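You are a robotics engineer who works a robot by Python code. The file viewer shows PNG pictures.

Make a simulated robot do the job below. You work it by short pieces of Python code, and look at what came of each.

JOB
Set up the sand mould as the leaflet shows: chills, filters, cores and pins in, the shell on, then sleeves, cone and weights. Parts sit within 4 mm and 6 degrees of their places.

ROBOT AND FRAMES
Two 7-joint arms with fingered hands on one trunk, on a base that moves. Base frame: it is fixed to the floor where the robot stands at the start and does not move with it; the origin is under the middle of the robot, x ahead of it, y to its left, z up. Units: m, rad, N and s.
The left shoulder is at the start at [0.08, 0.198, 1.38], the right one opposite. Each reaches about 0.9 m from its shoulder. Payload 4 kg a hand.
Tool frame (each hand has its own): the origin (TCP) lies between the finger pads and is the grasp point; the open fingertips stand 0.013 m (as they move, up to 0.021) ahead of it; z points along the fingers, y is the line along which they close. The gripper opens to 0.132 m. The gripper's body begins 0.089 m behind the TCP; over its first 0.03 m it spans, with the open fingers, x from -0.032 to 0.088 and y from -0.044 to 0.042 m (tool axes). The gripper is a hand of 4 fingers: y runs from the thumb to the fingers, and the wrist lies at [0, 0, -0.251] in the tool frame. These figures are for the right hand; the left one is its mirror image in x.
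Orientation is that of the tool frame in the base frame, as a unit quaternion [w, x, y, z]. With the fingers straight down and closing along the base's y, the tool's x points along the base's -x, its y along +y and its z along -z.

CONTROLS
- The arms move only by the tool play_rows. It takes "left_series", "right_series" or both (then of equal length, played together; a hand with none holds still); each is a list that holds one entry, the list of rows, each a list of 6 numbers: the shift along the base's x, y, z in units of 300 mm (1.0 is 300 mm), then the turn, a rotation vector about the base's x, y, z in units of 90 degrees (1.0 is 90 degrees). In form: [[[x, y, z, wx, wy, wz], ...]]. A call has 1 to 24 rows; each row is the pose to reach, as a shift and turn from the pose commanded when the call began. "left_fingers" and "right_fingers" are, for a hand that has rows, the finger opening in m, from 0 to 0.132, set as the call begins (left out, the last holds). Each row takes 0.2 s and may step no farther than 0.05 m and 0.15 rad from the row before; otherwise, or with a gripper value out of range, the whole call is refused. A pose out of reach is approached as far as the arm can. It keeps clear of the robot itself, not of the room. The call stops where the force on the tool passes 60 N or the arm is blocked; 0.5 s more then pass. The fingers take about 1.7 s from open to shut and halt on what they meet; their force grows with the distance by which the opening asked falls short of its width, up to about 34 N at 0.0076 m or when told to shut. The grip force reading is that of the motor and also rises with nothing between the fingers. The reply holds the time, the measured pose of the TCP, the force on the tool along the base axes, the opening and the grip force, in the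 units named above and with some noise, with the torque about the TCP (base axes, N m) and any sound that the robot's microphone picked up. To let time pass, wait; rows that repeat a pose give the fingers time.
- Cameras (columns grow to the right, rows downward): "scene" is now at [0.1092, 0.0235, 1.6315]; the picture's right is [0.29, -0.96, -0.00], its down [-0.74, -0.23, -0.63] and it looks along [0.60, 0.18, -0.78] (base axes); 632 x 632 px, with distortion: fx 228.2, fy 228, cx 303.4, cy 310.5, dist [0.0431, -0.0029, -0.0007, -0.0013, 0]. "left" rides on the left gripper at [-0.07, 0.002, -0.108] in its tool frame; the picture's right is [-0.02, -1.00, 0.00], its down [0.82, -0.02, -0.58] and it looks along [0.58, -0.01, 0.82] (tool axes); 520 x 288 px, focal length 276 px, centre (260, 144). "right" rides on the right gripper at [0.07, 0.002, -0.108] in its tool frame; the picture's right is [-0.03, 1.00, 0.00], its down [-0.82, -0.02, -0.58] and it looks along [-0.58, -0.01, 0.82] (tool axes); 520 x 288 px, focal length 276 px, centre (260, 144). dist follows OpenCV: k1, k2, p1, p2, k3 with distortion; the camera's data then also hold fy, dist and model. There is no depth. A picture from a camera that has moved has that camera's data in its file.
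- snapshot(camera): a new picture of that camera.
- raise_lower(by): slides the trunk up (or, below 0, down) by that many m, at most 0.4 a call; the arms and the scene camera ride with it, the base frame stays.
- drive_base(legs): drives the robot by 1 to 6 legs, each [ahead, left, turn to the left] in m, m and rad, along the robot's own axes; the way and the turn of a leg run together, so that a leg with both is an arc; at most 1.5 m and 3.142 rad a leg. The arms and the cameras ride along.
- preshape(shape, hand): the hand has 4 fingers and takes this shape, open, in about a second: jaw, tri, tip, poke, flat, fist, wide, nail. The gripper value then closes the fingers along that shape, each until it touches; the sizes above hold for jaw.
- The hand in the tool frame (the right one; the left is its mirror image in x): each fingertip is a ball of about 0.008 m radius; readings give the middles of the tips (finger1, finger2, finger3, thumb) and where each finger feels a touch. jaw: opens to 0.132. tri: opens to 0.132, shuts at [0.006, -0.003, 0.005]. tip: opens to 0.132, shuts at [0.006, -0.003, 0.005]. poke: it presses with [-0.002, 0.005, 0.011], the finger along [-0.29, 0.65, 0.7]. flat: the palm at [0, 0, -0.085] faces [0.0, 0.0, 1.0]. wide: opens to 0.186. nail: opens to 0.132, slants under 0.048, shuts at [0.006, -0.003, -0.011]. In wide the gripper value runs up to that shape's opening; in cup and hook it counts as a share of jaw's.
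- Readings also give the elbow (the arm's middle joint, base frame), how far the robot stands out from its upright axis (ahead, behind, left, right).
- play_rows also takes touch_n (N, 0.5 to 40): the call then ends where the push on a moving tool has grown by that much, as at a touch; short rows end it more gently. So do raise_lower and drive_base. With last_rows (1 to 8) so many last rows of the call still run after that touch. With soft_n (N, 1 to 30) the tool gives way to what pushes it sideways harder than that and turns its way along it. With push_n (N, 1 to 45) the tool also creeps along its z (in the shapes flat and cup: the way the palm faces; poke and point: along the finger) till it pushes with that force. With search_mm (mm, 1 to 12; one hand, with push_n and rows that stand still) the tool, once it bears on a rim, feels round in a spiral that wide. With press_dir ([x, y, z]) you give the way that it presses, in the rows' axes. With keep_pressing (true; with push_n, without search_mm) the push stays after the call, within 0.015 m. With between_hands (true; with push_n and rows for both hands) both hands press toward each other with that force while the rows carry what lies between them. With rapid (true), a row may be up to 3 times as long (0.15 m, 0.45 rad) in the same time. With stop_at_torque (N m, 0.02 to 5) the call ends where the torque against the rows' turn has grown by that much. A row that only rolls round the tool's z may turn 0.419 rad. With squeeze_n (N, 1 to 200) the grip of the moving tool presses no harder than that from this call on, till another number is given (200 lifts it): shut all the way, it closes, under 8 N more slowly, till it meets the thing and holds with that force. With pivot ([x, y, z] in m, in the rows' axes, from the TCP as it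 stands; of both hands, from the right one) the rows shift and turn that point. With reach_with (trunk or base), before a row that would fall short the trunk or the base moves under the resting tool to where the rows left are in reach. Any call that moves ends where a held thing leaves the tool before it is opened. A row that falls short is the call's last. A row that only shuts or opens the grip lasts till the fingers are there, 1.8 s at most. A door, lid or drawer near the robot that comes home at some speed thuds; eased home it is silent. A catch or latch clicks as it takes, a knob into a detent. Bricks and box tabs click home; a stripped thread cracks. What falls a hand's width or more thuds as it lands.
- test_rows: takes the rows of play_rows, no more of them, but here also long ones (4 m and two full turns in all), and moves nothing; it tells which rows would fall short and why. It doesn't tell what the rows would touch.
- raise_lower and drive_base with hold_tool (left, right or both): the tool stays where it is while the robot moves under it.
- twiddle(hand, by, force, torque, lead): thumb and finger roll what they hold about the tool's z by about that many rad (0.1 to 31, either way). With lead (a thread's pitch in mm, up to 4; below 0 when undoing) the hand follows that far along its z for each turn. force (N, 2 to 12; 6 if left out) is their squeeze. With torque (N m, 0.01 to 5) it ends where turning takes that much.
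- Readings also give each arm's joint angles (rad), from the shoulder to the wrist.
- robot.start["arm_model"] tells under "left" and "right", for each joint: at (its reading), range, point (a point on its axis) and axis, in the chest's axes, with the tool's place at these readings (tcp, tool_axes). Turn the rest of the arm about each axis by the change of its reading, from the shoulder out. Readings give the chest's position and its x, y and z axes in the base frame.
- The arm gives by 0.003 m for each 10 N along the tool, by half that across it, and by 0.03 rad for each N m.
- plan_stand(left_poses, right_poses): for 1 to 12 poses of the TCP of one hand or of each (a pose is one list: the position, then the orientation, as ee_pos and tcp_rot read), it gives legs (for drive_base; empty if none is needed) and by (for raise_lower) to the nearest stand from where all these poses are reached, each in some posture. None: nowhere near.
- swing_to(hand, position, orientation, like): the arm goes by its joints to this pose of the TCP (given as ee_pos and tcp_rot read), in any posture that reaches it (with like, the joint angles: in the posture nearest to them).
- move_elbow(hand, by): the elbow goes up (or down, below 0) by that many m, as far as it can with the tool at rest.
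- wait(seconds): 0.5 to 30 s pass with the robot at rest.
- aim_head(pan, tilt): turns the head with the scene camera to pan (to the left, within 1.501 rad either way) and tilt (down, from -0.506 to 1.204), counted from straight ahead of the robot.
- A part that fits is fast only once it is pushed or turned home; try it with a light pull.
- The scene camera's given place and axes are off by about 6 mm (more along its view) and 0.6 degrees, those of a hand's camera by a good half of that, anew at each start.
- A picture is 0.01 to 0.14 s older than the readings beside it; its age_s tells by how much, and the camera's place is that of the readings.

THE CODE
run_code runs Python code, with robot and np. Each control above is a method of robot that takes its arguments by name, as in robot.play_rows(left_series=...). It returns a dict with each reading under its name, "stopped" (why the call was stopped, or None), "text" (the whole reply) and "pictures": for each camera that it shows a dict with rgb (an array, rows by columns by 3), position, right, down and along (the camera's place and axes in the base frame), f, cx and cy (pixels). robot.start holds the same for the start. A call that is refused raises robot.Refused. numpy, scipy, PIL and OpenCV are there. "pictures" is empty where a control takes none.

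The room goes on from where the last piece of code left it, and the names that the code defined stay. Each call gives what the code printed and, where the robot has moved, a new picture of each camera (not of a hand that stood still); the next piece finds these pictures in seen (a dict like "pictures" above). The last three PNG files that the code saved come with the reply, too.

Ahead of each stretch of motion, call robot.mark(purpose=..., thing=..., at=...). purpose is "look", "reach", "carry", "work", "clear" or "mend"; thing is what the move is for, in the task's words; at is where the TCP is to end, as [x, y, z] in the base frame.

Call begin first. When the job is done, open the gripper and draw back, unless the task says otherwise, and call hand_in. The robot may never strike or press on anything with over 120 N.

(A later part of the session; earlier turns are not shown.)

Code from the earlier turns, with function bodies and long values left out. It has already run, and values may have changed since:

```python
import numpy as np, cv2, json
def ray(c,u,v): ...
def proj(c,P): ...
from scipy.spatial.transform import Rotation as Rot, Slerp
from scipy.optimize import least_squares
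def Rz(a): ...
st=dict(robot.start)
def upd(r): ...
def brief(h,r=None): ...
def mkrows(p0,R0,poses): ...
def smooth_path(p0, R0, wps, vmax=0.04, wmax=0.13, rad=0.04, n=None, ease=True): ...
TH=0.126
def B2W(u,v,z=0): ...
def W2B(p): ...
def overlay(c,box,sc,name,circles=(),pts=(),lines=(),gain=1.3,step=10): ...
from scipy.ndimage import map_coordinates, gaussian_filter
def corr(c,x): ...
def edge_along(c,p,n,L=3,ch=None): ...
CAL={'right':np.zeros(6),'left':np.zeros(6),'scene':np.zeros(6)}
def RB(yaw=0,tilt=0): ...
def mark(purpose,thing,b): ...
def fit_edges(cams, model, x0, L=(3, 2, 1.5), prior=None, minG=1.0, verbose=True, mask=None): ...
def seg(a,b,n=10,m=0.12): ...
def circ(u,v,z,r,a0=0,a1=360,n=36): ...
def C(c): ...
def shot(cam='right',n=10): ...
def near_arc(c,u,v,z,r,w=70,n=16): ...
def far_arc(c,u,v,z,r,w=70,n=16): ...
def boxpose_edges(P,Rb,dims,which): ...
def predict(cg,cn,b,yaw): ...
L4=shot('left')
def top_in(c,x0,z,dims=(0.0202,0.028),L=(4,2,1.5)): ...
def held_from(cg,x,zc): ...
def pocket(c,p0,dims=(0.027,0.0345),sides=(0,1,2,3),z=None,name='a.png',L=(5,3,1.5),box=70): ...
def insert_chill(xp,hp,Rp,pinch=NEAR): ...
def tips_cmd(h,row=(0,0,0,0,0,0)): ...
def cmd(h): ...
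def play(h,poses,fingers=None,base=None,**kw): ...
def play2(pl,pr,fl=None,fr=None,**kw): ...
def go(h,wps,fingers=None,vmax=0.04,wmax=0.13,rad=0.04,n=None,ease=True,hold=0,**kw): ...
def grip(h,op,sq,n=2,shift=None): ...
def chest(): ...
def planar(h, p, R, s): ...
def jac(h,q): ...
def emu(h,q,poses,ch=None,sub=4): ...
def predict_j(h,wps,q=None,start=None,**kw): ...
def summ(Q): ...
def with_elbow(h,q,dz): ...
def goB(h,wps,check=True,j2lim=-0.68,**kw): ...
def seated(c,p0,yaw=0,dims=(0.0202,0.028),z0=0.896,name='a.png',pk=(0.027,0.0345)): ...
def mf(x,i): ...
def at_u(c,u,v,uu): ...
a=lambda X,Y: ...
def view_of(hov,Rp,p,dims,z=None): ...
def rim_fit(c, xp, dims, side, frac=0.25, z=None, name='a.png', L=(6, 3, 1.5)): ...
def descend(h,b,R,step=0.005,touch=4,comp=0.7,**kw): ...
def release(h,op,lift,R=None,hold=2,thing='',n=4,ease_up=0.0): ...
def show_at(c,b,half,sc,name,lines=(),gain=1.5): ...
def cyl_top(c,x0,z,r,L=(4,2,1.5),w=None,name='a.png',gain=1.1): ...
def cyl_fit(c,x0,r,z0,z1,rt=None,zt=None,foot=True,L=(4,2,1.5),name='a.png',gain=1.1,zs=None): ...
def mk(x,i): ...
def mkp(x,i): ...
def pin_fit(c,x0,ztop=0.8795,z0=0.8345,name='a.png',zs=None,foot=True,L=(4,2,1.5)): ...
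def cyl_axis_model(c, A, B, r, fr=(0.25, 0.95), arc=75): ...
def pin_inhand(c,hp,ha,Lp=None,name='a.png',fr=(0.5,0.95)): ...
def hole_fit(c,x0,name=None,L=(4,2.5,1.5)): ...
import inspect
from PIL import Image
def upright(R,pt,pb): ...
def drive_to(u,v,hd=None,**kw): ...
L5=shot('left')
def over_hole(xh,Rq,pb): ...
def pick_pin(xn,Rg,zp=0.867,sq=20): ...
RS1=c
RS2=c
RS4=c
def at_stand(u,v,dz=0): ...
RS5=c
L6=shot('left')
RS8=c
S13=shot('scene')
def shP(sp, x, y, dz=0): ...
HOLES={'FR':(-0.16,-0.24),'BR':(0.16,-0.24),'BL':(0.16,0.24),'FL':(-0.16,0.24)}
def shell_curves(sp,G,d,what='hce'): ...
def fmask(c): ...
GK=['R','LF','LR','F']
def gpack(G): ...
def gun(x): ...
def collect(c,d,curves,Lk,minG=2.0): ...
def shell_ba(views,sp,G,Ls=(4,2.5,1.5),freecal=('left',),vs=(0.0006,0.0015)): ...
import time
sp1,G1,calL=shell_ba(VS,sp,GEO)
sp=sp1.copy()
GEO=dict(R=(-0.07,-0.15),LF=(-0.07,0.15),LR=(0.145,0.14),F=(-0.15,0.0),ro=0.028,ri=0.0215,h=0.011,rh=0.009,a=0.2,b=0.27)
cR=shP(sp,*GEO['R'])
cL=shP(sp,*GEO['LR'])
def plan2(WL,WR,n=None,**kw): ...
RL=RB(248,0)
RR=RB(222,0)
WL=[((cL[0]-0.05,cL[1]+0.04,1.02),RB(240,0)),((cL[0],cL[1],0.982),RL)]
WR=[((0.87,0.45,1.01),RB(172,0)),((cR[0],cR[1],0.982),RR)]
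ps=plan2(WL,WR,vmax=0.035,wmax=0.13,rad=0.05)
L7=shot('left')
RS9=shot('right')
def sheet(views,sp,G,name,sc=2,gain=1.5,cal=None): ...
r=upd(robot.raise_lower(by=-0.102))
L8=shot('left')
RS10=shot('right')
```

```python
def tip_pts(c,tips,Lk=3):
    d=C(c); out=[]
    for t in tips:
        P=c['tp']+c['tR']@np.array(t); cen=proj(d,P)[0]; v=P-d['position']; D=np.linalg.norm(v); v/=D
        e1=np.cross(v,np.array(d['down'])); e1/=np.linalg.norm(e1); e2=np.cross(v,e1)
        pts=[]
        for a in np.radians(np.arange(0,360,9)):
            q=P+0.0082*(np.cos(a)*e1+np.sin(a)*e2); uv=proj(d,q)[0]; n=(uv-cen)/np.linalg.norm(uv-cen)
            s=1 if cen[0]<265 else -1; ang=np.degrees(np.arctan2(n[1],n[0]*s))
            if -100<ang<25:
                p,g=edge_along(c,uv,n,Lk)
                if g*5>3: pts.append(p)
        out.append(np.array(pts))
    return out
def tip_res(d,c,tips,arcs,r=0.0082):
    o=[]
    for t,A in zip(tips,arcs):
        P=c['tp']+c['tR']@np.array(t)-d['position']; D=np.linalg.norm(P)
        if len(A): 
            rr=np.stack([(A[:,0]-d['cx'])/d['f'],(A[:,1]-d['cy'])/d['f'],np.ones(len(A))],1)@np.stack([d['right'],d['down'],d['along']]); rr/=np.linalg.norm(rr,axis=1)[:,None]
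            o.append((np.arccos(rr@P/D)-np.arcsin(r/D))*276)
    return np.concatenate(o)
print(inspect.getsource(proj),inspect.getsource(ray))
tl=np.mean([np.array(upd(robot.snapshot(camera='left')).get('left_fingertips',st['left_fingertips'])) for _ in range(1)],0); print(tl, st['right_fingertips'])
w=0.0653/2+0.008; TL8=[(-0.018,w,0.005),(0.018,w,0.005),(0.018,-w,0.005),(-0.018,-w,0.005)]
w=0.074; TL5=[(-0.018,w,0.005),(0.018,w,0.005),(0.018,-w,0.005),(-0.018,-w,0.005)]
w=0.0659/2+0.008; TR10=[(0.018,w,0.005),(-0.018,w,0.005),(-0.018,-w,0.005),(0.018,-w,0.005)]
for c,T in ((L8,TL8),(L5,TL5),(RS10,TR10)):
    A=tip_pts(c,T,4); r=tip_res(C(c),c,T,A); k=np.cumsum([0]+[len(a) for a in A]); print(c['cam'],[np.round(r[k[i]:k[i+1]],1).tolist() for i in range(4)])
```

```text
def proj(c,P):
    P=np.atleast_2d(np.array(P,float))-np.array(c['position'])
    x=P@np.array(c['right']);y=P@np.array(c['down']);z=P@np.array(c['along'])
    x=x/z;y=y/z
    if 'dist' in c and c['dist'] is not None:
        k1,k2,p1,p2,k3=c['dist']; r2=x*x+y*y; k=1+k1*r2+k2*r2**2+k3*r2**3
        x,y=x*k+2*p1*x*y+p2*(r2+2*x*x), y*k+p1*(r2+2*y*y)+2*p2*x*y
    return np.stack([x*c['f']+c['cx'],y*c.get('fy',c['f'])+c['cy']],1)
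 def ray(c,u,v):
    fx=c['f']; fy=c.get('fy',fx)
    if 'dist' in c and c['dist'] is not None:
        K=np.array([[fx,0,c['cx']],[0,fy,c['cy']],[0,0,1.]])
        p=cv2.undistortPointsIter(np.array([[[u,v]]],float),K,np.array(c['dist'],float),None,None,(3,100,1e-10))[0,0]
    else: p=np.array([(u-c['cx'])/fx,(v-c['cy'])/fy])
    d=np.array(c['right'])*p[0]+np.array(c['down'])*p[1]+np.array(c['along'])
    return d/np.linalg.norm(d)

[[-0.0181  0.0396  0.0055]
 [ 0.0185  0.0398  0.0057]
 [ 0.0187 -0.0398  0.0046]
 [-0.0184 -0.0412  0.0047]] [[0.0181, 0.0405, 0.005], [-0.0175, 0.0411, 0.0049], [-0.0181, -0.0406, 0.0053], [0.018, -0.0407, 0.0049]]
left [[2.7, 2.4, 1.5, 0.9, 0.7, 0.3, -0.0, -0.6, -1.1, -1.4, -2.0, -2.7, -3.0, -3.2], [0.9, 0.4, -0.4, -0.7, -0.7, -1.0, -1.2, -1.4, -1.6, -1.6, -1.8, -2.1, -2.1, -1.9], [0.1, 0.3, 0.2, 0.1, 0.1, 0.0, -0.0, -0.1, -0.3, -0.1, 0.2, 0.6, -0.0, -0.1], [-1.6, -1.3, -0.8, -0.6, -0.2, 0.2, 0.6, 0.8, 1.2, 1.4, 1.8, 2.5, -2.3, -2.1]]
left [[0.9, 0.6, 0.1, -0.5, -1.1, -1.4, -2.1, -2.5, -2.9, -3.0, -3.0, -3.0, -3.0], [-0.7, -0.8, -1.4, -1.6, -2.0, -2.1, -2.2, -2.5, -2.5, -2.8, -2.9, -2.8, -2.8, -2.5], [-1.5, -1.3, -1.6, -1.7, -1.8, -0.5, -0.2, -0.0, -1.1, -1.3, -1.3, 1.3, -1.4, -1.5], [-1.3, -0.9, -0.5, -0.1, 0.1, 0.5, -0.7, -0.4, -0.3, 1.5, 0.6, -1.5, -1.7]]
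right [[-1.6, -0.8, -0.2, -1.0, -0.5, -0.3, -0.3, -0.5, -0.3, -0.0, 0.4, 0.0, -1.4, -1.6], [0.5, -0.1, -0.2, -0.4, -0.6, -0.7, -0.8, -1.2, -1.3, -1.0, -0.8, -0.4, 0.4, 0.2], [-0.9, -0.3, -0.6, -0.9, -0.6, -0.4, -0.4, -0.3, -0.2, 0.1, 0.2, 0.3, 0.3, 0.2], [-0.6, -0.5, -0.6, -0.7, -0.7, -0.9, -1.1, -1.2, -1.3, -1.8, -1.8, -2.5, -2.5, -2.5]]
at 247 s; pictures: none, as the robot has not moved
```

```python
def loc_curves(sp,G,d,what='hce'):
    cs=shell_curves(sp,G,d,what); Rs,ts=shRt(sp); return cs,[(a-ts)@Rs for a in cs]
def shRt(sp):
    Rs=Rz(TH+sp[2])
    if len(sp)>4: Rs=Rs@Rot.from_rotvec([sp[4],sp[5],0]).as_matrix()
    return Rs,B2W(sp[0],sp[1],sp[3])
def fast_ba(views,sp,G,tipv=(),Ls=(4,2.5,1.5),freecal=('left',),vs=(0.0007,0.0018)):
    nv=len(views); x=np.r_[sp,np.ravel([CAL[k] for k in freecal]),np.zeros(6*nv)]; n0=len(sp); n1=n0+6*len(freecal)
    def cal(x):
        c_=dict(CAL); c_.update({k:x[n0+6*i:n0+6*i+6] for i,k in enumerate(freecal)}); return c_
    def cams(x):
        c_=cal(x); return [corr(c,c_[c['cam']]+x[n1+6*i:n1+6*i+6]) for i,c in enumerate(views)]
    for Lk in Ls:
        E=[]; old=dict(CAL); CAL.update(cal(x)); TA=[tip_pts(c,T,Lk) for c,T in tipv]; CAL.update(old)
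        for c,d in zip(views,cams(x)):
            cs,lc=loc_curves(x[:n0],G,d,'hc' if c['cam']=='scene' else 'hce'); e=collect(c,d,cs,Lk*(0.6 if c['cam']=='scene' else 1),minG=1.2)
            E.append((np.array([lc[j][k] for j,k,p,n in e]).reshape(-1,3),np.array([a[2] for a in e]).reshape(-1,2),np.array([a[3] for a in e]).reshape(-1,2)))
        def f(x,det=False):
            Rs,ts=shRt(x[:n0]); r=[((proj(d,P@Rs.T+ts)-p)*n).sum(1)/0.5 for d,(P,p,n) in zip(cams(x),E)]
            r+=[tip_res(corr(c,cal(x)[c['cam']]),c,T,A,0.008)/1.0 for (c,T),A in zip(tipv,TA)]
            if det: return r
            pr=[x[n0:n1]/np.tile([0.003]*3+[0.005]*3,len(freecal)),np.concatenate([x[n1+6*i:n1+6*i+6]/(np.array([vs[0]]*3+[vs[1]]*3)*(3 if c['cam']=='scene' else 1)) for i,c in enumerate(views)])]
            rr=np.concatenate(r); rr=np.sign(rr)*np.sqrt(np.log1p(rr**2))
            return np.concatenate([rr*0.6]+pr)
        s=least_squares(f,x,x_scale=0.001,max_nfev=15); x=s.x
    R_=f(x,True)
    for i,(c,r) in enumerate(zip(views,R_)): print(c['cam'],len(r),'med %.2f'%(np.median(np.abs(r))*0.5 if len(r) else 0),np.round(x[n1+6*i:n1+6*i+6]*1000,1))
    for r in R_[nv:]: print('tips med',np.median(np.abs(r)))
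    sd=np.sqrt(np.diag(np.linalg.inv(s.jac.T@s.jac)))
    print('sp',x[:n0],np.round(sd[:n0]*1000,1)); print('cal',np.round(x[n0:n1]*1000,1),np.round(sd[n0:n1]*1000,1))
    return x[:n0],cal(x)
t0=time.time()
sp2,cal2=fast_ba([RS1,RS2,RS4,RS5,RS8,RS9,RS10,L4,L5,L6,L7,L8,S13],sp,GEO,tipv=[(L8,TL8),(L5,TL5)]); print(time.time()-t0)
```

```text
right 110 med 0.28 [-0.5  0.2  0.1  1.1 -0.1  0.4]
right 119 med 0.30 [-0.5 -0.2  0.2  1.2 -0.4  0.5]
right 154 med 0.32 [ 0.  -0.7 -0.4  1.9 -0.5  0.4]
right 51 med 0.24 [-0.4 -0.2  0.   0.2 -1.   0.3]
right 70 med 0.21 [-0.8  0.1 -0.1 -0.6 -1.5  0.4]
right 144 med 0.29 [-0.1 -0.3 -0.4  1.6 -1.4  0.3]
right 112 med 0.33 [-0.3  0.4  0.4 -0.6 -1.   0.7]
left 382 med 0.31 [ 0.2  0.5 -1.2 -0.5 -0.3 -0.6]
left 401 med 0.19 [-0.4 -0.1 -0.4 -1.  -0.2  0.7]
left 82 med 0.12 [ 0.  -0.2 -0.2  0.2 -0.3  0.2]
left 110 med 0.31 [ 0.7 -1.3  0.1  2.2  0.7  0.1]
left 106 med 0.33 [-0.1 -0.4  0.1  0.   0.1  0.1]
scene 384 med 0.16 [-0.3  1.   0.9  0.2 -0.   1. ]
tips med 0.33543598092204974
tips med 0.5322002175113112
sp [0.8185 0.6886 0.0086 0.8383] [0.3 0.3 0.7 0.3]
cal [-1.3  0.7  4.1 -1.7  0.3  0.5] [0.2 0.2 0.3 1.2 1.3 1.1]
240.16398572921753
at 247 s; pictures: none, as the robot has not moved
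```

```python
from scipy.ndimage import spline_filter
def edge_along(c,p,n,L=3,ch=None):
    if 'spl' not in c or c.get('spl_id')!=id(c['f32']): c['spl']=[spline_filter(c['f32'][...,k].astype(float),3,mode='nearest') for k in range(3)]; c['spl_id']=id(c['f32'])
    s=np.linspace(-L,L,int(L*10)+1); pts=np.array(p)[None]+s[:,None]*np.array(n)[None]
    v=np.stack([map_coordinates(c['spl'][k],[pts[:,1],pts[:,0]],order=3,mode='nearest',prefilter=False) for k in range(3)],1)
    g=np.linalg.norm(np.gradient(v,axis=0),axis=1); i=np.argmax(g[1:-1])+1
    w=np.clip(g-0.6*g[i],0,None)*(np.abs(s-s[i])<1.2)
    return np.array(p)+np.array(n)*(w*s).sum()/(w.sum()+1e-12), g[i]
CAL['left']=cal2['left']; sp=sp2.copy()
def collar_fit(c,x0,zp,name=None,free=False):
    d=C(c)
    def mk(x,i):
        h=x[2] if free else GEO['h']; z=x[3] if free else zp
        return [circ(x[0],x[1],z+h,GEO['ri'],0,350,48),near_arc(d,x[0],x[1],z+h,GEO['ro'],70,24),near_arc(d,x[0],x[1],z,GEO['ro'],55,20),far_arc(d,x[0],x[1],z+h,GEO['ro'],100,24)]
    x=fit_edges([d],mk,list(x0[:2])+([GEO['h'],zp] if free else []),L=(4,2.5,1.5),minG=0.6)
    if name: show_at(c,(x[0],x[1],zp),65,5,name,mk(x,0),gain=2.0)
    return x
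for c,k,nm in ((L8,'LR','a.png'),(RS10,'R','b.png')):
    p=shP(sp,*GEO[k]); x=collar_fit(c,p,sp[3],nm); xf=collar_fit(c,p,sp[3],free=True); print(k,'model',p,'fit',x,xf,'tcp',W2B(c['tp']),'cmd',W2B(cmd(c['cam'])[0]))
```

```text
n 116 med|res| 0.52 out 33
  n 116 med|res| 0.46 out 31
LR model [0.9623 0.8298 0.8383] fit [0.9624 0.8302] [0.9623 0.83   0.0113 0.8386] tcp [0.9611 0.8306 0.8808] cmd [0.9609 0.8295 0.88  ]
  n 116 med|res| 0.46 out 26
  n 116 med|res| 0.42 out 27
R model [0.7498 0.538  0.8383] fit [0.7506 0.5381] [0.7506 0.5381 0.0116 0.8377] tcp [0.7496 0.5368 0.8796] cmd [0.7491 0.5376 0.88  ]
at 247 s; pictures: scene, a.png, b.png
```

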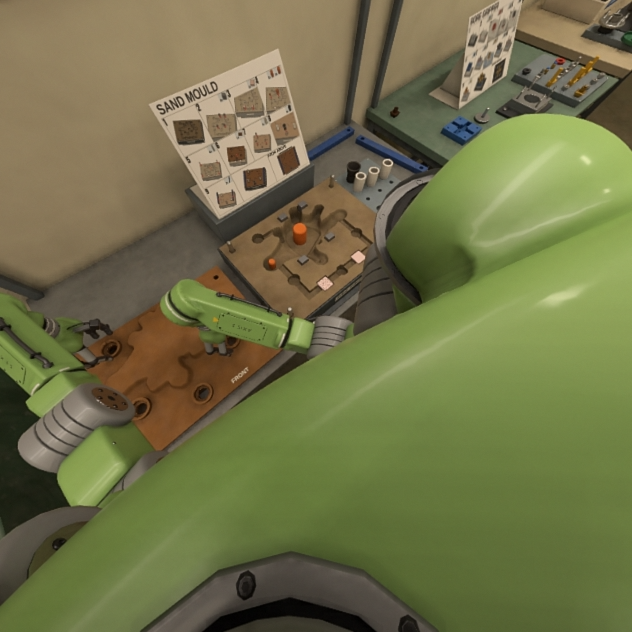

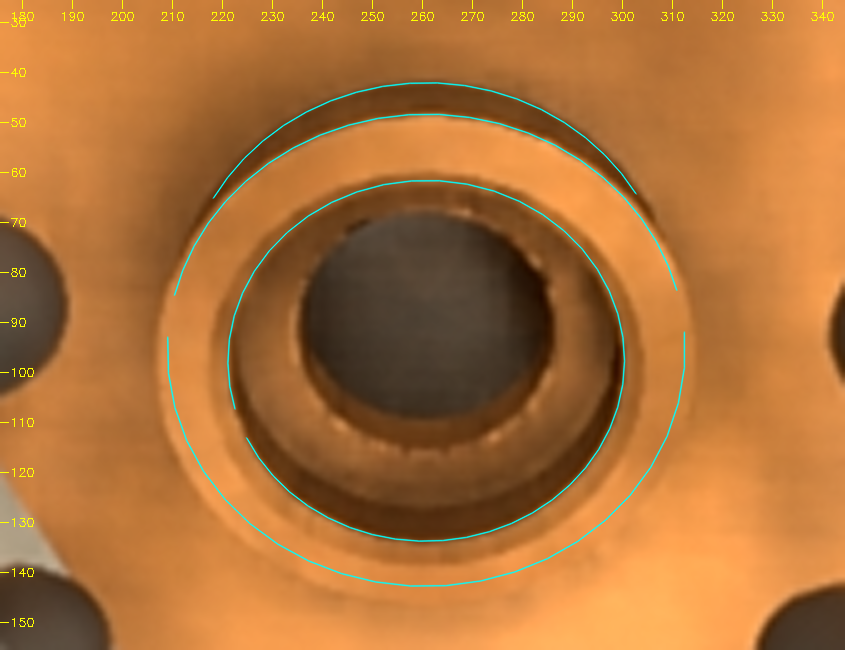

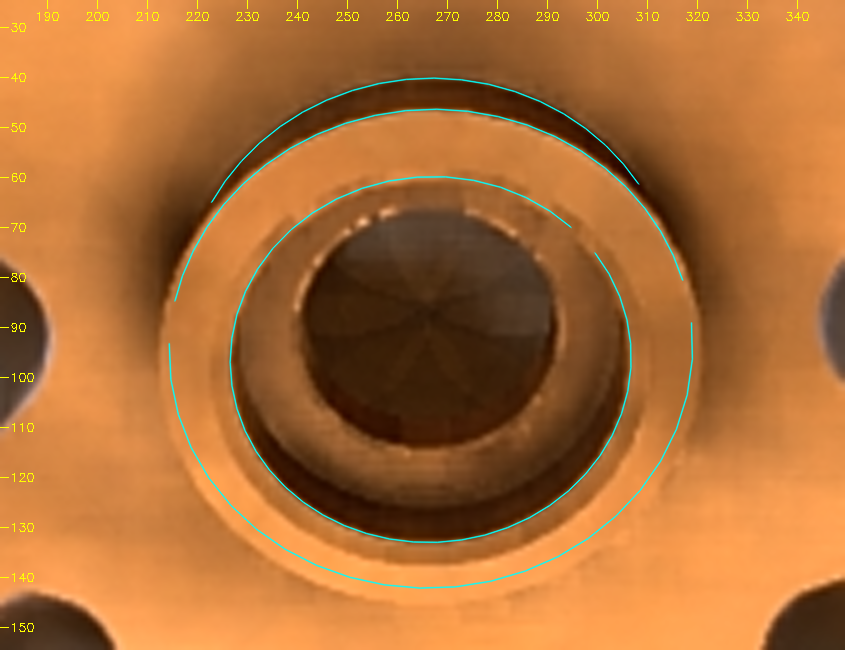

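```python
def collar_fit(c,x0,zp,name=None,free=False,L=(2.5,1.5,1.2)):
    d=C(c)
    def mk(x,i):
        h,ro,ri=(x[2],x[3],x[4]) if free else (GEO['h'],GEO['ro'],GEO['ri'])
        return [circ(x[0],x[1],zp+h,ri,0,350,48),circ(x[0],x[1],zp+h,ro,0,350,60),near_arc(d,x[0],x[1],zp,ro,50,20)]
    x=fit_edges([d],mk,list(x0[:2])+([GEO['h'],GEO['ro'],GEO['ri']] if free else []),L=L,minG=0.6)
    if name: show_at(c,(x[0],x[1],zp),65,5,name,mk(x,0),gain=2.0)
    return x
GEO.update(ro=0.029,ri=0.023,h=0.012)
for c,p,nm in ((L8,(0.9626,0.831),'a.png'),(RS10,(0.750,0.5376),'b.png')):
    xf=collar_fit(c,p,sp[3],nm,free=True); print(xf)
t0=time.time()
sp2,cal2=fast_ba([RS1,RS2,RS4,RS5,RS8,RS9,RS10,L4,L5,L6,L7,L8,S13],sp,GEO,tipv=[(L8,TL8),(L5,TL5)],Ls=(2,1.5,1.2)); print(time.time()-t0)
```

```text
n 128 med|res| 0.09 out 1
[0.9627 0.8312 0.0117 0.0291 0.0236]
  n 128 med|res| 0.11 out 2
[0.7498 0.5374 0.0113 0.0291 0.0236]
right 110 med 0.18 [-0.5  0.2  0.1  0.5  0.2  0.7]
right 117 med 0.19 [-0.2 -0.3 -0.   0.2 -0.6  0.9]
right 152 med 0.20 [ 0.1 -0.8 -0.3  0.9  0.3  0.6]
right 51 med 0.24 [-0.5  0.   0.2  0.2 -1.4  0.4]
right 69 med 0.21 [-0.7  0.4  0.2 -0.5 -1.9  0.1]
right 143 med 0.33 [-0.3 -0.8 -0.3  0.1 -0.9  1.4]
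right 113 med 0.40 [-0.4 -0.  -0.6 -1.7 -1.4  0.1]
left 378 med 0.27 [-0.3 -0.1 -0.5 -0.9  0.2 -0.7]
left 401 med 0.23 [-0.2 -0.2 -0.3 -0.3 -0.7  0.4]
left 85 med 0.13 [-0.2 -0.2 -0.1  0.7 -0.2 -0.2]
left 110 med 0.39 [ 0.6 -1.4 -0.7  2.2  0.8  0.4]
left 105 med 0.45 [ 0.1 -0.6 -0.3 -0.  -0.2  0.3]
scene 384 med 0.19 [-0.4  0.9  0.3  0.2  0.1  0.6]
tips med 0.3321492944793647
tips med 0.5213570784924992
sp [0.8183 0.6886 0.0089 0.839 ] [0.3 0.3 0.7 0.3]
cal [-1.4  0.3  3.5 -3.3  0.9  0.3] [0.2 0.2 0.3 1.2 1.3 1.1]
13.676845788955688
at 247 s; pictures: a.png, b.png
```

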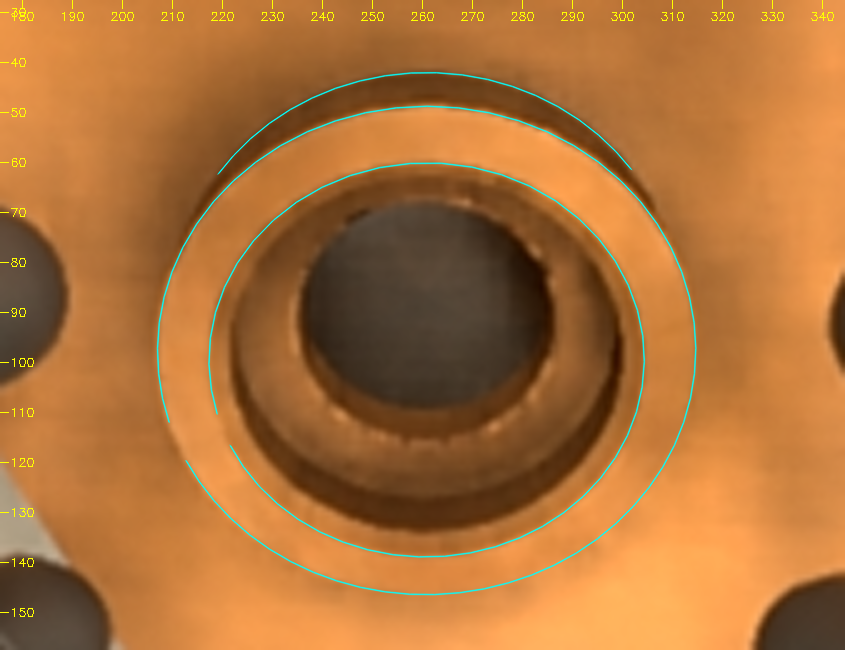

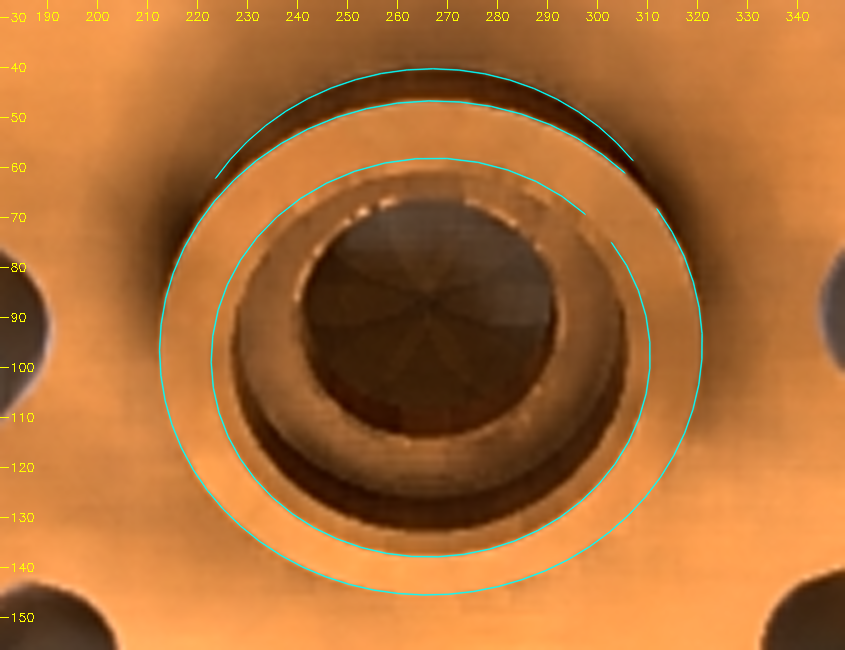

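```python
GEO.update(ri=0.0235); sp=sp2.copy(); sp[3]=0.8386
CAL['left']=(CAL['left']+cal2['left'])/2
xl=collar_fit(L8,(0.9627,0.8312),sp[3]); xr=collar_fit(RS10,(0.7498,0.5374),sp[3]); print(xl,xr)
P={}
for h,x,c,R in (('left',xl,L8,RL),('right',xr,RS10,RR)):
    p0,R0=cmd(h); e=c['tp']-p0; t=B2W(x[0],x[1],0)-0.6*e; zs=np.r_[0.876,0.871,0.866,0.861,0.857,0.854,0.852,0.850,0.848]
    P[h]=[(np.array([t[0],t[1],z-0.6*e[2]]),R) for z in zs]
r=play2(P['left'],P['right'],touch_n=3); brief('left'); brief('right')
L9=shot('left'); RS11=shot('right')
for c,x in ((L9,xl),(RS11,xr)):
    print(c['cam'],'collar',collar_fit(c,x,sp[3]),'tcp',W2B(c['tp']),'cmd',W2B(cmd(c['cam'])[0]),st[c['cam']+'_fingertips'],r.get(c['cam']+'_touch'))
```

```text
n 128 med|res| 0.11 out 1
  n 128 med|res| 0.23 out 2
[0.9626 0.8308] [0.7501 0.5376]
left t 249.2 p [0.8513 0.9463 0.8537] z [ 0.0006 -0.0022 -0.9999] yaw -104.6 F [-1.4, 1.0, 0.2] T [0.01, -0.03, 0.01] w 0.0659 gf 0.1 stop stopped in row 9 (left hand): the force on the tool changed by as much as was asked; the commanded pose now lies on the row's line, as far along as the tool got
right t 249.2 p [0.6767 0.6278 0.8526] z [-0.0038 -0.0019 -1.    ] yaw -130.8 F [0.3, -0.7, 2.1] T [0.0, 0.03, -0.02] w 0.066 gf 0.2 stop stopped in row 9 (left hand): the force on the tool changed by as much as was asked; the commanded pose now lies on the row's line, as far along as the tool got
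  n 128 med|res| 0.15 out 1
left collar [0.9624 0.8314] tcp [0.9635 0.8318 0.8537] cmd [0.9627 0.8302 0.8538] [[-0.0174, 0.0411, 0.0049], [0.0183, 0.0413, 0.005], [0.0186, -0.0411, 0.0049], [-0.0184, -0.0412, 0.0047]] None
  n 128 med|res| 0.34 out 3
right collar [0.7499 0.5382] tcp [0.7503 0.5378 0.8526] cmd [0.7496 0.5383 0.853 ] [[0.0181, 0.0405, 0.005], [-0.0175, 0.0411, 0.0049], [-0.0179, -0.0405, 0.005], [0.018, -0.0407, 0.0049]] [[0.0205, 0.0414, 0.0136], None, [-0.0147, -0.0425, 0.0133], None]
at 249 s; pictures: scene, right, left
```

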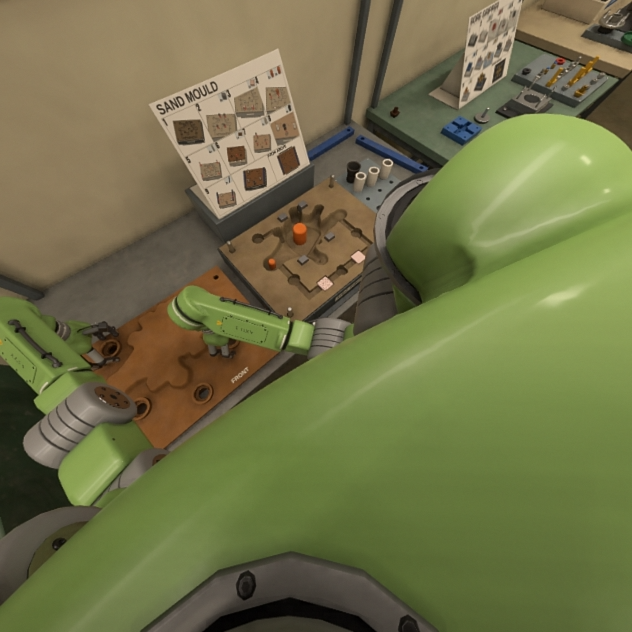

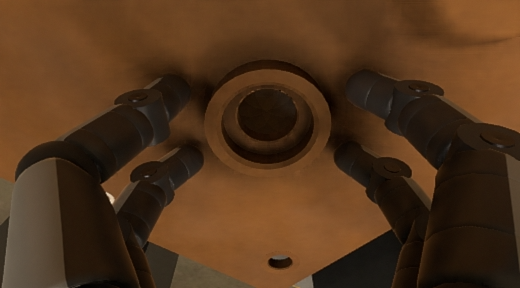

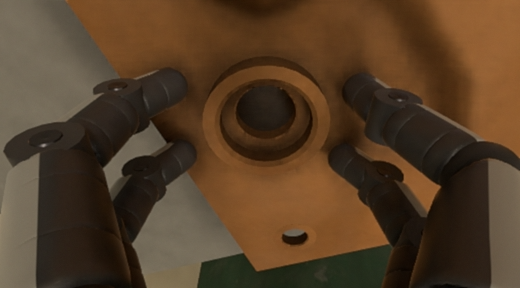

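```python
for c,x,nm in ((L9,xl,'a.png'),(RS11,xr,'b.png')):
    xf=collar_fit(c,x,sp[3],free=True,L=(4,2.5,1.5)); x2=collar_fit(c,xf,sp[3],nm)
    print(c['cam'],xf,x2,'in tool',c['tR'].T@(B2W(x2[0],x2[1],sp[3])-c['tp']))
    T=st[c['cam']+'_fingertips']; w=0.041; T=[(np.sign(t[0])*0.018,np.sign(t[1])*w,0.005) for t in T]
    d=C(c); L=[]
    for t in T:
        Pt=c['tp']+c['tR']@np.array(t); v=Pt-d['position']; v/=np.linalg.norm(v); e1=np.cross(v,d['down']); e1/=np.linalg.norm(e1); e2=np.cross(v,e1); a=np.linspace(0,2*np.pi,30)
        L.append(Pt+0.008*(np.outer(np.cos(a),e1)+np.outer(np.sin(a),e2)))
    overlay(d,(140,40,400,200),4,nm,lines=L+[circ(x2[0],x2[1],sp[3]+0.012,0.029),circ(x2[0],x2[1],sp[3]+0.012,0.0235)],gain=2.2)
```

```text
n 128 med|res| 0.11 out 5
  n 128 med|res| 0.15 out 1
left [0.9625 0.8316 0.0118 0.0291 0.0236] [0.9624 0.8314] in tool [-0.0008 -0.0009  0.0151]
  n 128 med|res| 0.12 out 3
  n 128 med|res| 0.34 out 3
right [0.7499 0.5381 0.0116 0.0289 0.0235] [0.7499 0.5382] in tool [ 0.0001 -0.0005  0.014 ]
at 249 s; pictures: a.png, b.png
```

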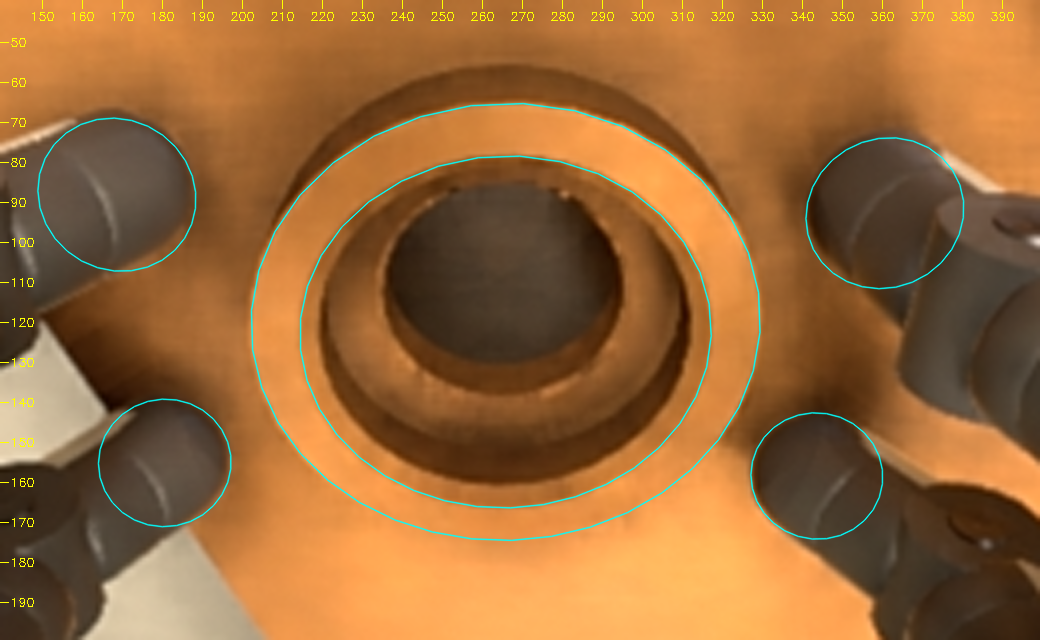

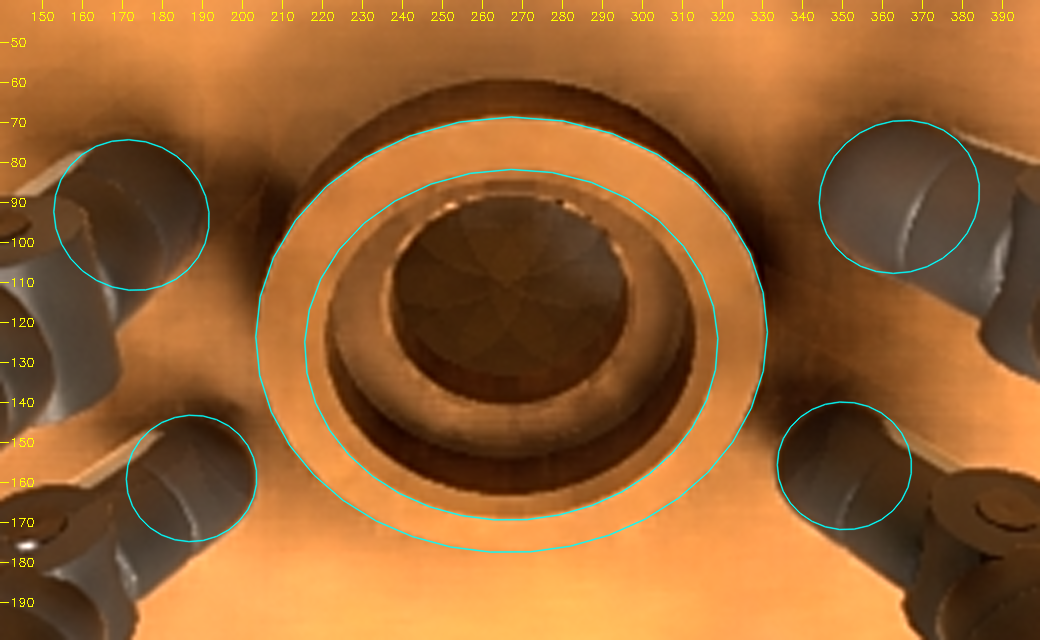

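```python
pl,Rl=cmd('left'); pr,Rr=cmd('right')
pl2=pl+B2W(-0.0007,-0.0002,-0.001)
r=play2([(pl2,Rl)]*4,[(pr,Rr)]*4,0.036,0.036,squeeze_n=200); brief('left'); brief('right')
for h in ('left','right'): print(st[h+'_fingertips'],r.get(h+'_touch'))
L10=shot('left'); RS12=shot('right')
for c,x in ((L10,xl),(RS12,xr)):
    x2=collar_fit(c,x,sp[3],L=(4,2.5,1.5)); print(c['cam'],x2,'in tool',c['tR'].T@(B2W(x2[0],x2[1],sp[3])-c['tp']),W2B(c['tp']))
```

```text
left t 251.0 p [0.8506 0.9457 0.8533] z [-0.0012 -0.0029 -1.    ] yaw -105.0 F [-4.5, 0.3, 1.2] T [-0.06, -0.07, -0.23] w 0.0423 gf 26.8 stop None
right t 251.0 p [0.6762 0.6274 0.852 ] z [-0.0031 -0.004  -0.9999] yaw -130.5 F [-0.1, 1.7, -0.1] T [-0.02, -0.03, 0.19] w 0.0423 gf 28.4 stop None
[[-0.0179, 0.028, 0.0043], [0.0188, 0.0281, 0.004], [0.0179, -0.027, 0.0037], [-0.0192, -0.0273, 0.0039]] [[-0.0165, 0.0249, 0.004], [0.0158, 0.0245, 0.0059], [0.0162, -0.0245, 0.0039], [-0.017, -0.0224, 0.0036]]
[[0.017, 0.0277, 0.0033], [-0.0181, 0.0263, 0.0034], [-0.018, -0.027, 0.0037], [0.0182, -0.0276, 0.0043]] [[0.0164, 0.0252, 0.004], [-0.0156, 0.0231, 0.0043], [-0.0159, -0.0238, 0.0036], [0.0172, -0.0236, 0.0045]]
  n 128 med|res| 0.50 out 22
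left [0.963  0.8313] in tool [0.0002 0.0003 0.0147] [0.9627 0.8313 0.8533]
  n 128 med|res| 0.24 out 10
right [0.7499 0.5378] in tool [ 0.0005 -0.0001  0.0134] [0.7497 0.5374 0.852 ]
at 251 s; pictures: scene, right, left
```

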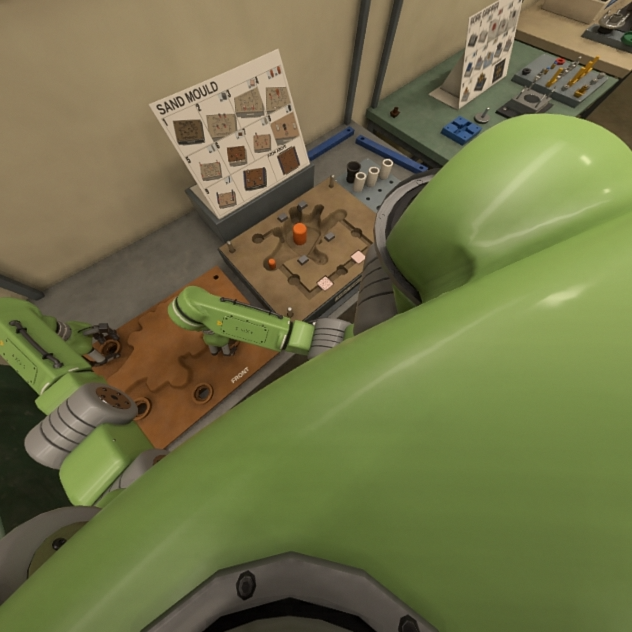

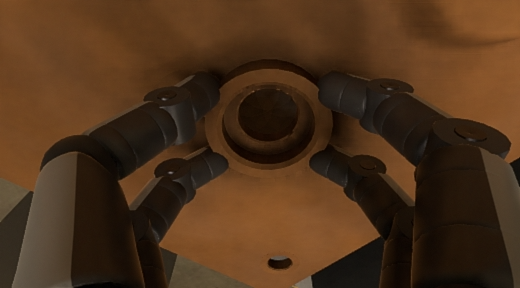

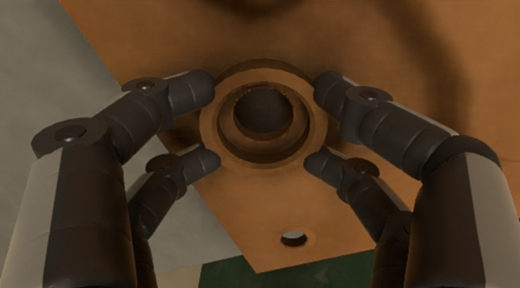

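```python
mark('carry','shell onto the pins',(0.772,-0.042,0.906))
pl,Rl=cmd('left'); pr,Rr=cmd('right')
zs=[0.002,0.005,0.009,0.014,0.019,0.023,0.025]
r=play2([(pl+[0,0,z],Rl) for z in zs],[(pr+[0,0,z],Rr) for z in zs]); brief('left'); brief('right')
for h in ('left','right'): print(st[h+'_fingertips'],r.get(h+'_touch'))
L11=shot('left'); RS13=shot('right'); S15=shot('scene')
print(W2B(L11['tp']),W2B(RS13['tp'])); print(r['text'][-400:])
```

```text
left t 253.6 p [0.8517 0.945  0.8764] z [ 0.0049 -0.0077 -1.    ] yaw -105.1 F [-0.8, -0.4, -15.0] T [-0.22, -0.26, -0.31] w 0.0423 gf 25.9 stop None
right t 253.6 p [0.6763 0.6281 0.8791] z [ 0.0016 -0.0092 -1.    ] yaw -130.7 F [1.5, 0.4, -17.4] T [-0.21, -0.24, 0.08] w 0.0422 gf 27.7 stop None
[[-0.0179, 0.028, 0.0043], [0.0188, 0.0281, 0.004], [0.018, -0.0282, 0.0056], [-0.0187, -0.0273, 0.0044]] [[-0.0164, 0.0252, 0.0055], [0.0157, 0.024, 0.004], [0.0152, -0.0247, 0.0038], [-0.017, -0.0224, 0.0029]]
[[0.017, 0.0277, 0.0033], [-0.0181, 0.0263, 0.0034], [-0.0182, -0.0278, 0.0043], [0.0182, -0.0276, 0.0043]] [[0.016, 0.0247, 0.0041], [-0.0154, 0.0229, 0.0041], [-0.0164, -0.0242, 0.0039], [0.0167, -0.0233, 0.0042]]
[0.9637 0.8305 0.8764] [0.7499 0.5381 0.8791]
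t the tool's z of: [3.142, -2.967]
right joints allow a turn about the tool's z of: [5.934, -0.524]
trunk travel left (down, up): [-0.74, 0.1]
robot x, y, heading: [0.3081, 0.5681, 0.116]
stands out: [0.653, 0.275, 0.372, 0.327]
chest position: [0.3173, 0.5686, 1.3304]
chest axes: [[0.9928, 0.12, -0.005], [-0.12, 0.9928, -0.0018], [0.0048, 0.0024, 1.0]]
head pan, tilt: [-0.7, 1.19]
stops so far: 1
at 254 s; pictures: scene, right, left
```

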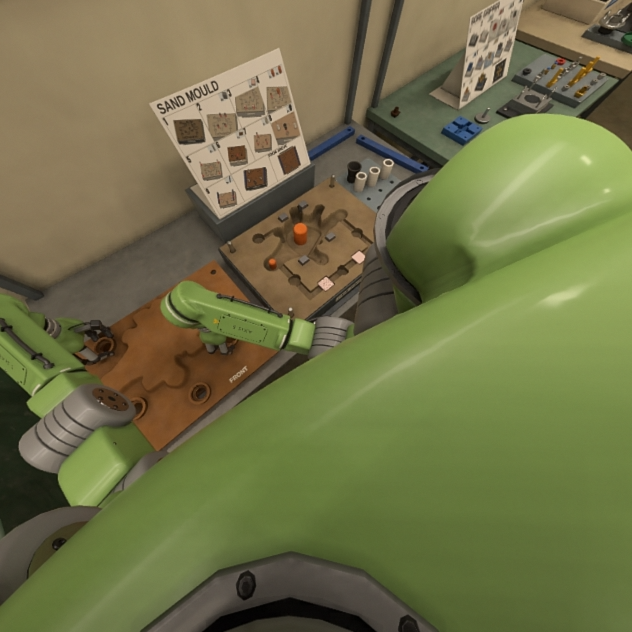

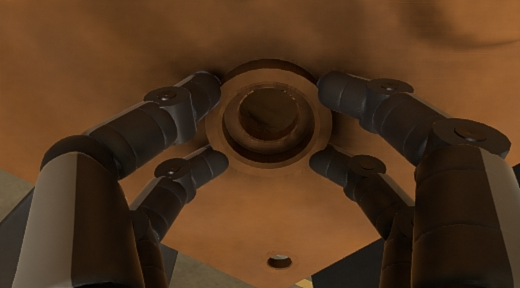

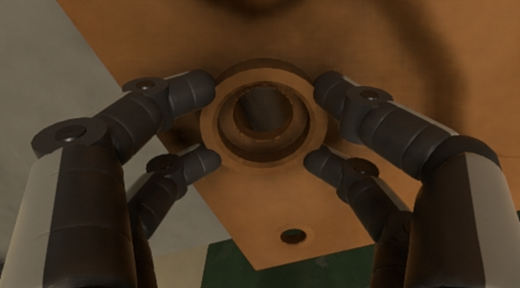

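```python
def shell_local(d,Rs,ts,what='hce'):
    o=Rs.T@(d['position']-ts); out=[]
    def cc(x,y,z,r,a0,a1,n): a=np.radians(np.linspace(a0,a1,n)); return np.stack([x+r*np.cos(a),y+r*np.sin(a),np.full(n,z)],1)
    for k,(x,y) in HOLES.items(): out.append(cc(x,y,0,GEO['rh'],0,350,30))
    for k in GK:
        x,y=GEO[k]; a=np.degrees(np.arctan2(o[1]-y,o[0]-x))
        if 'r' in what: out+=[cc(x,y,GEO['h'],0.0213,0,350,30)]
        else: out+=[cc(x,y,GEO['h'],GEO['ri'],a+80,a+280,30),cc(x,y,GEO['h'],GEO['ro'],a-45,a+45,20),cc(x,y,GEO['h'],GEO['ro'],a+140,a+220,14),cc(x,y,0,GEO['ro'],a-40,a+40,16)]
    if 'e' in what:
        K=[np.array([x*GEO['a'],y*GEO['b'],0]) for x,y in ((-1,-1),(1,-1),(1,1),(-1,1))]
        out+=[seg(K[i],K[(i+1)%4],110,0.01) for i in range(4)]
    return out
def shell_pose(views,s0,Ls=(5,3,1.5),vs=(0.0007,0.0018),verbose=True,name=None,prior=None):
    nv=len(views); x=np.r_[s0,np.zeros(6*nv)]
    cams=lambda x:[corr(c,CAL[c['cam']]+x[6+6*i:12+6*i]) for i,c in enumerate(views)]
    for Lk in Ls:
        E=[]; Rs,ts=shRt(x[:6])
        for c,d in zip(views,cams(x)):
            lc=shell_local(d,Rs,ts,'r' if c['cam']=='scene' else 'e'); e=collect(c,d,[a@Rs.T+ts for a in lc],Lk*(0.5 if c['cam']=='scene' else 1),minG=0.8)
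            E.append((np.array([lc[j][k] for j,k,p,n in e]).reshape(-1,3),np.array([a[2] for a in e]).reshape(-1,2),np.array([a[3] for a in e]).reshape(-1,2)))
        def f(x,det=False):
            Rs,ts=shRt(x[:6]); r=[((proj(d,P@Rs.T+ts)-p)*n).sum(1)/0.5 for d,(P,p,n) in zip(cams(x),E)]
            if det: return r
            pr=np.concatenate([x[6+6*i:12+6*i]/(np.array([vs[0]]*3+[vs[1]]*3)*(3 if c['cam']=='scene' else 1)) for i,c in enumerate(views)])
            rr=np.concatenate(r); rr=np.sign(rr)*np.sqrt(np.log1p(rr**2))
            return np.concatenate([rr*0.6,pr]+([] if prior is None else [(x[:6]-s0)/prior]))
        s=least_squares(f,x,x_scale=0.001,max_nfev=20); x=s.x
    if verbose:
        for i,(c,r) in enumerate(zip(views,f(x,True))): print(' ',c['cam'],len(r),'med %.2f'%(np.median(np.abs(r))*0.5),np.round(x[6+6*i:12+6*i]*1000,1))
        sd=np.sqrt(np.diag(np.linalg.inv(s.jac.T@s.jac))); print('  shell',x[:6],np.round(sd[:6]*1000,1))
    if name:
        Rs,ts=shRt(x[:6]); ims=[]
        for c,d in zip(views,cams(x)):
            if c['cam']=='scene': continue
            L=[a@Rs.T+ts for a in shell_local(d,Rs,ts)]; L=[a[((a-d['position'])@np.array(d['along']))>0.03] for a in L]; L=[a for a in L if len(a)>2]
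            ims.append(overlay(d,(0,0,520,288),2,'tmp.bmp',lines=L,gain=2.0,step=0))
        Image.fromarray(np.vstack(ims)).save(name)
    return x[:6]
def shW(s,x,y,z=0): Rs,ts=shRt(s); return Rs@np.array([x,y,z])+ts
def intool(c,s):
    Rs,ts=shRt(s); k='LR' if c['cam']=='left' else 'R'; p=c['tR'].T@(shW(s,*GEO[k])-c['tp']); n=c['tR'].T@Rs[:,2]; return np.round(p*1000,1),np.round(n[:2],4)
s0=np.r_[sp,0,0]; s1=np.r_[sp[:3],sp[3]+0.024,-0.012,-0.012]
for c,s in ((L10,s0),(L11,s1),(RS12,s0),(RS13,s1)):
    x=shell_pose([c],s,verbose=False); print(c['cam'],x,intool(c,x))
s1=shell_pose([L11,RS13],s1,name='a.png')
print({k:np.round(W2B(shW(s1,*v)),4) for k,v in HOLES.items()})
```

```text
left [ 0.8187  0.6901  0.0056  0.8407 -0.0088 -0.0013] (array([-0.3,  0.4, 13.7]), array([ 0.0045, -0.005 ]))
left [ 0.8192  0.6895  0.0021  0.8636 -0.0312 -0.0196] (array([-0.4,  0.4, 14.3]), array([ 0.0151, -0.0234]))
right [ 0.8181  0.6884  0.0114  0.8383 -0.0003 -0.0012] (array([ 0.3, -0.1, 13.7]), array([-0.0058, -0.0008]))
right [ 0.8195  0.6883  0.0037  0.8623 -0.0245 -0.0218] (array([ 0.2,  0.1, 14.6]), array([-0.0058, -0.0255]))
  left 141 med 0.19 [-0.1 -0.5 -0.1 -0.8  0.2 -0.4]
  right 173 med 0.25 [-0.3 -0.2 -0.4 -0.4  0.1  0.2]
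  shell [ 0.8195  0.6888  0.0045  0.8623 -0.0266 -0.022 ] [0.5 0.5 1.6 0.5 1.6 1.8]
{'FR': array([0.6606, 0.4482, 0.8652]), 'BR': array([0.9805, 0.4497, 0.8722]), 'BL': array([0.9785, 0.9295, 0.8594]), 'FL': array([0.6586, 0.928 , 0.8524])}
at 254 s; pictures: a.png
```

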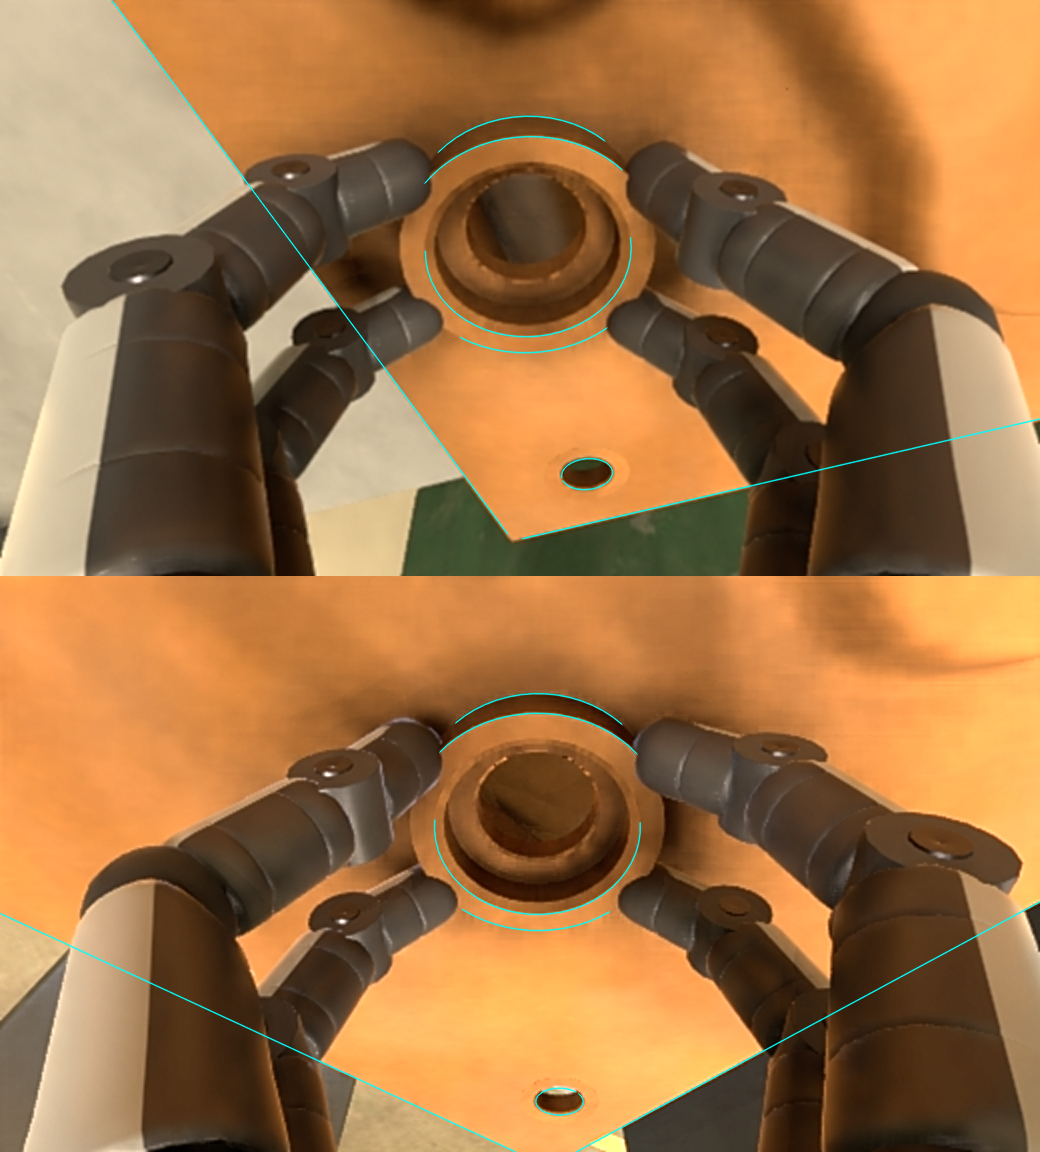

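```python
def move_shell(s_now,s_to,n=6,gain=1.0,hold=0,prof=None,**kw):
    R0,t0=shRt(s_now); R1,t1=shRt(s_to); rv=Rot.from_matrix(R1@R0.T).as_rotvec()*gain; P={}
    fr=(1-np.cos(np.pi*np.arange(1,n+1)/n))/2 if prof is None else prof
    for h in ('left','right'):
        p,R=cmd(h); P[h]=[]
        for a in list(fr)+[1]*hold:
            Q=Rot.from_rotvec(rv*a).as_matrix(); P[h].append((t0+(t1-t0)*a+Q@(p-t0),Q@R))
    r=play2(P['left'],P['right'],**kw); brief('left'); brief('right'); return r
def look_shell(s,name=None,scene=False):
    l=shot('left'); r_=shot('right'); V=[l,r_]+([shot('scene')] if scene else [])
    for c in (l,r_):
        x=shell_pose([c],s,verbose=False); print(' ',c['cam'],'in tool',intool(c,x))
    s=shell_pose(V,s,name=name); print({k:np.round(W2B(shW(s,*v)),4) for k,v in HOLES.items()}); return s,l,r_
st_=s1.copy(); st_[4:]=0; st_[3]+=0.003
r=move_shell(s1,st_,n=8)
s2,L12,RS14=look_shell(st_)
for h in ('left','right'): print(st[h+'_fingertips'],r.get(h+'_touch'))
```

```text
left t 255.7 p [0.8513 0.9449 0.8809] z [-0.0278  0.0207 -0.9994] yaw -104.8 F [-0.2, 1.6, -16.1] T [-0.13, -0.36, -0.3] w 0.0414 gf 25.7 stop None
right t 255.7 p [0.677  0.6291 0.8796] z [-0.0249  0.0196 -0.9995] yaw -130.7 F [-0.3, -1.0, -16.2] T [-0.16, -0.24, 0.03] w 0.0417 gf 27.3 stop None
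  left in tool (array([-0.5,  0.5, 14.3]), array([ 0.0146, -0.0248]))
  right in tool (array([ 0.1,  0.2, 14.6]), array([-0.0062, -0.0282]))
  left 144 med 0.21 [-0.2 -0.   0.1 -1.   0.1 -1.4]
  right 167 med 0.24 [-0.1  0.1  0.  -1.1 -0.7  0.7]
  shell [0.8193 0.6896 0.0056 0.8656 0.0056 0.0014] [0.5 0.5 1.6 0.5 1.6 1.8]
{'FR': array([0.6607, 0.4487, 0.8645]), 'BR': array([0.9806, 0.4505, 0.8641]), 'BL': array([0.978 , 0.9305, 0.8668]), 'FL': array([0.658 , 0.9287, 0.8672])}
[[-0.0179, 0.028, 0.0043], [0.0188, 0.0281, 0.004], [0.018, -0.0282, 0.0056], [-0.0187, -0.0273, 0.0044]] [[-0.0162, 0.0257, 0.0056], [0.0166, 0.0234, 0.0037], [0.0151, -0.0239, 0.0051], [-0.0167, -0.0233, 0.0041]]
[[0.017, 0.0277, 0.0033], [-0.0181, 0.0263, 0.0034], [-0.0182, -0.0278, 0.0043], [0.0182, -0.0276, 0.0043]] [[0.0163, 0.0243, 0.0041], [-0.016, 0.0235, 0.0034], [-0.0161, -0.0242, 0.0039], [0.0176, -0.0241, 0.004]]
at 256 s; pictures: scene, left
```

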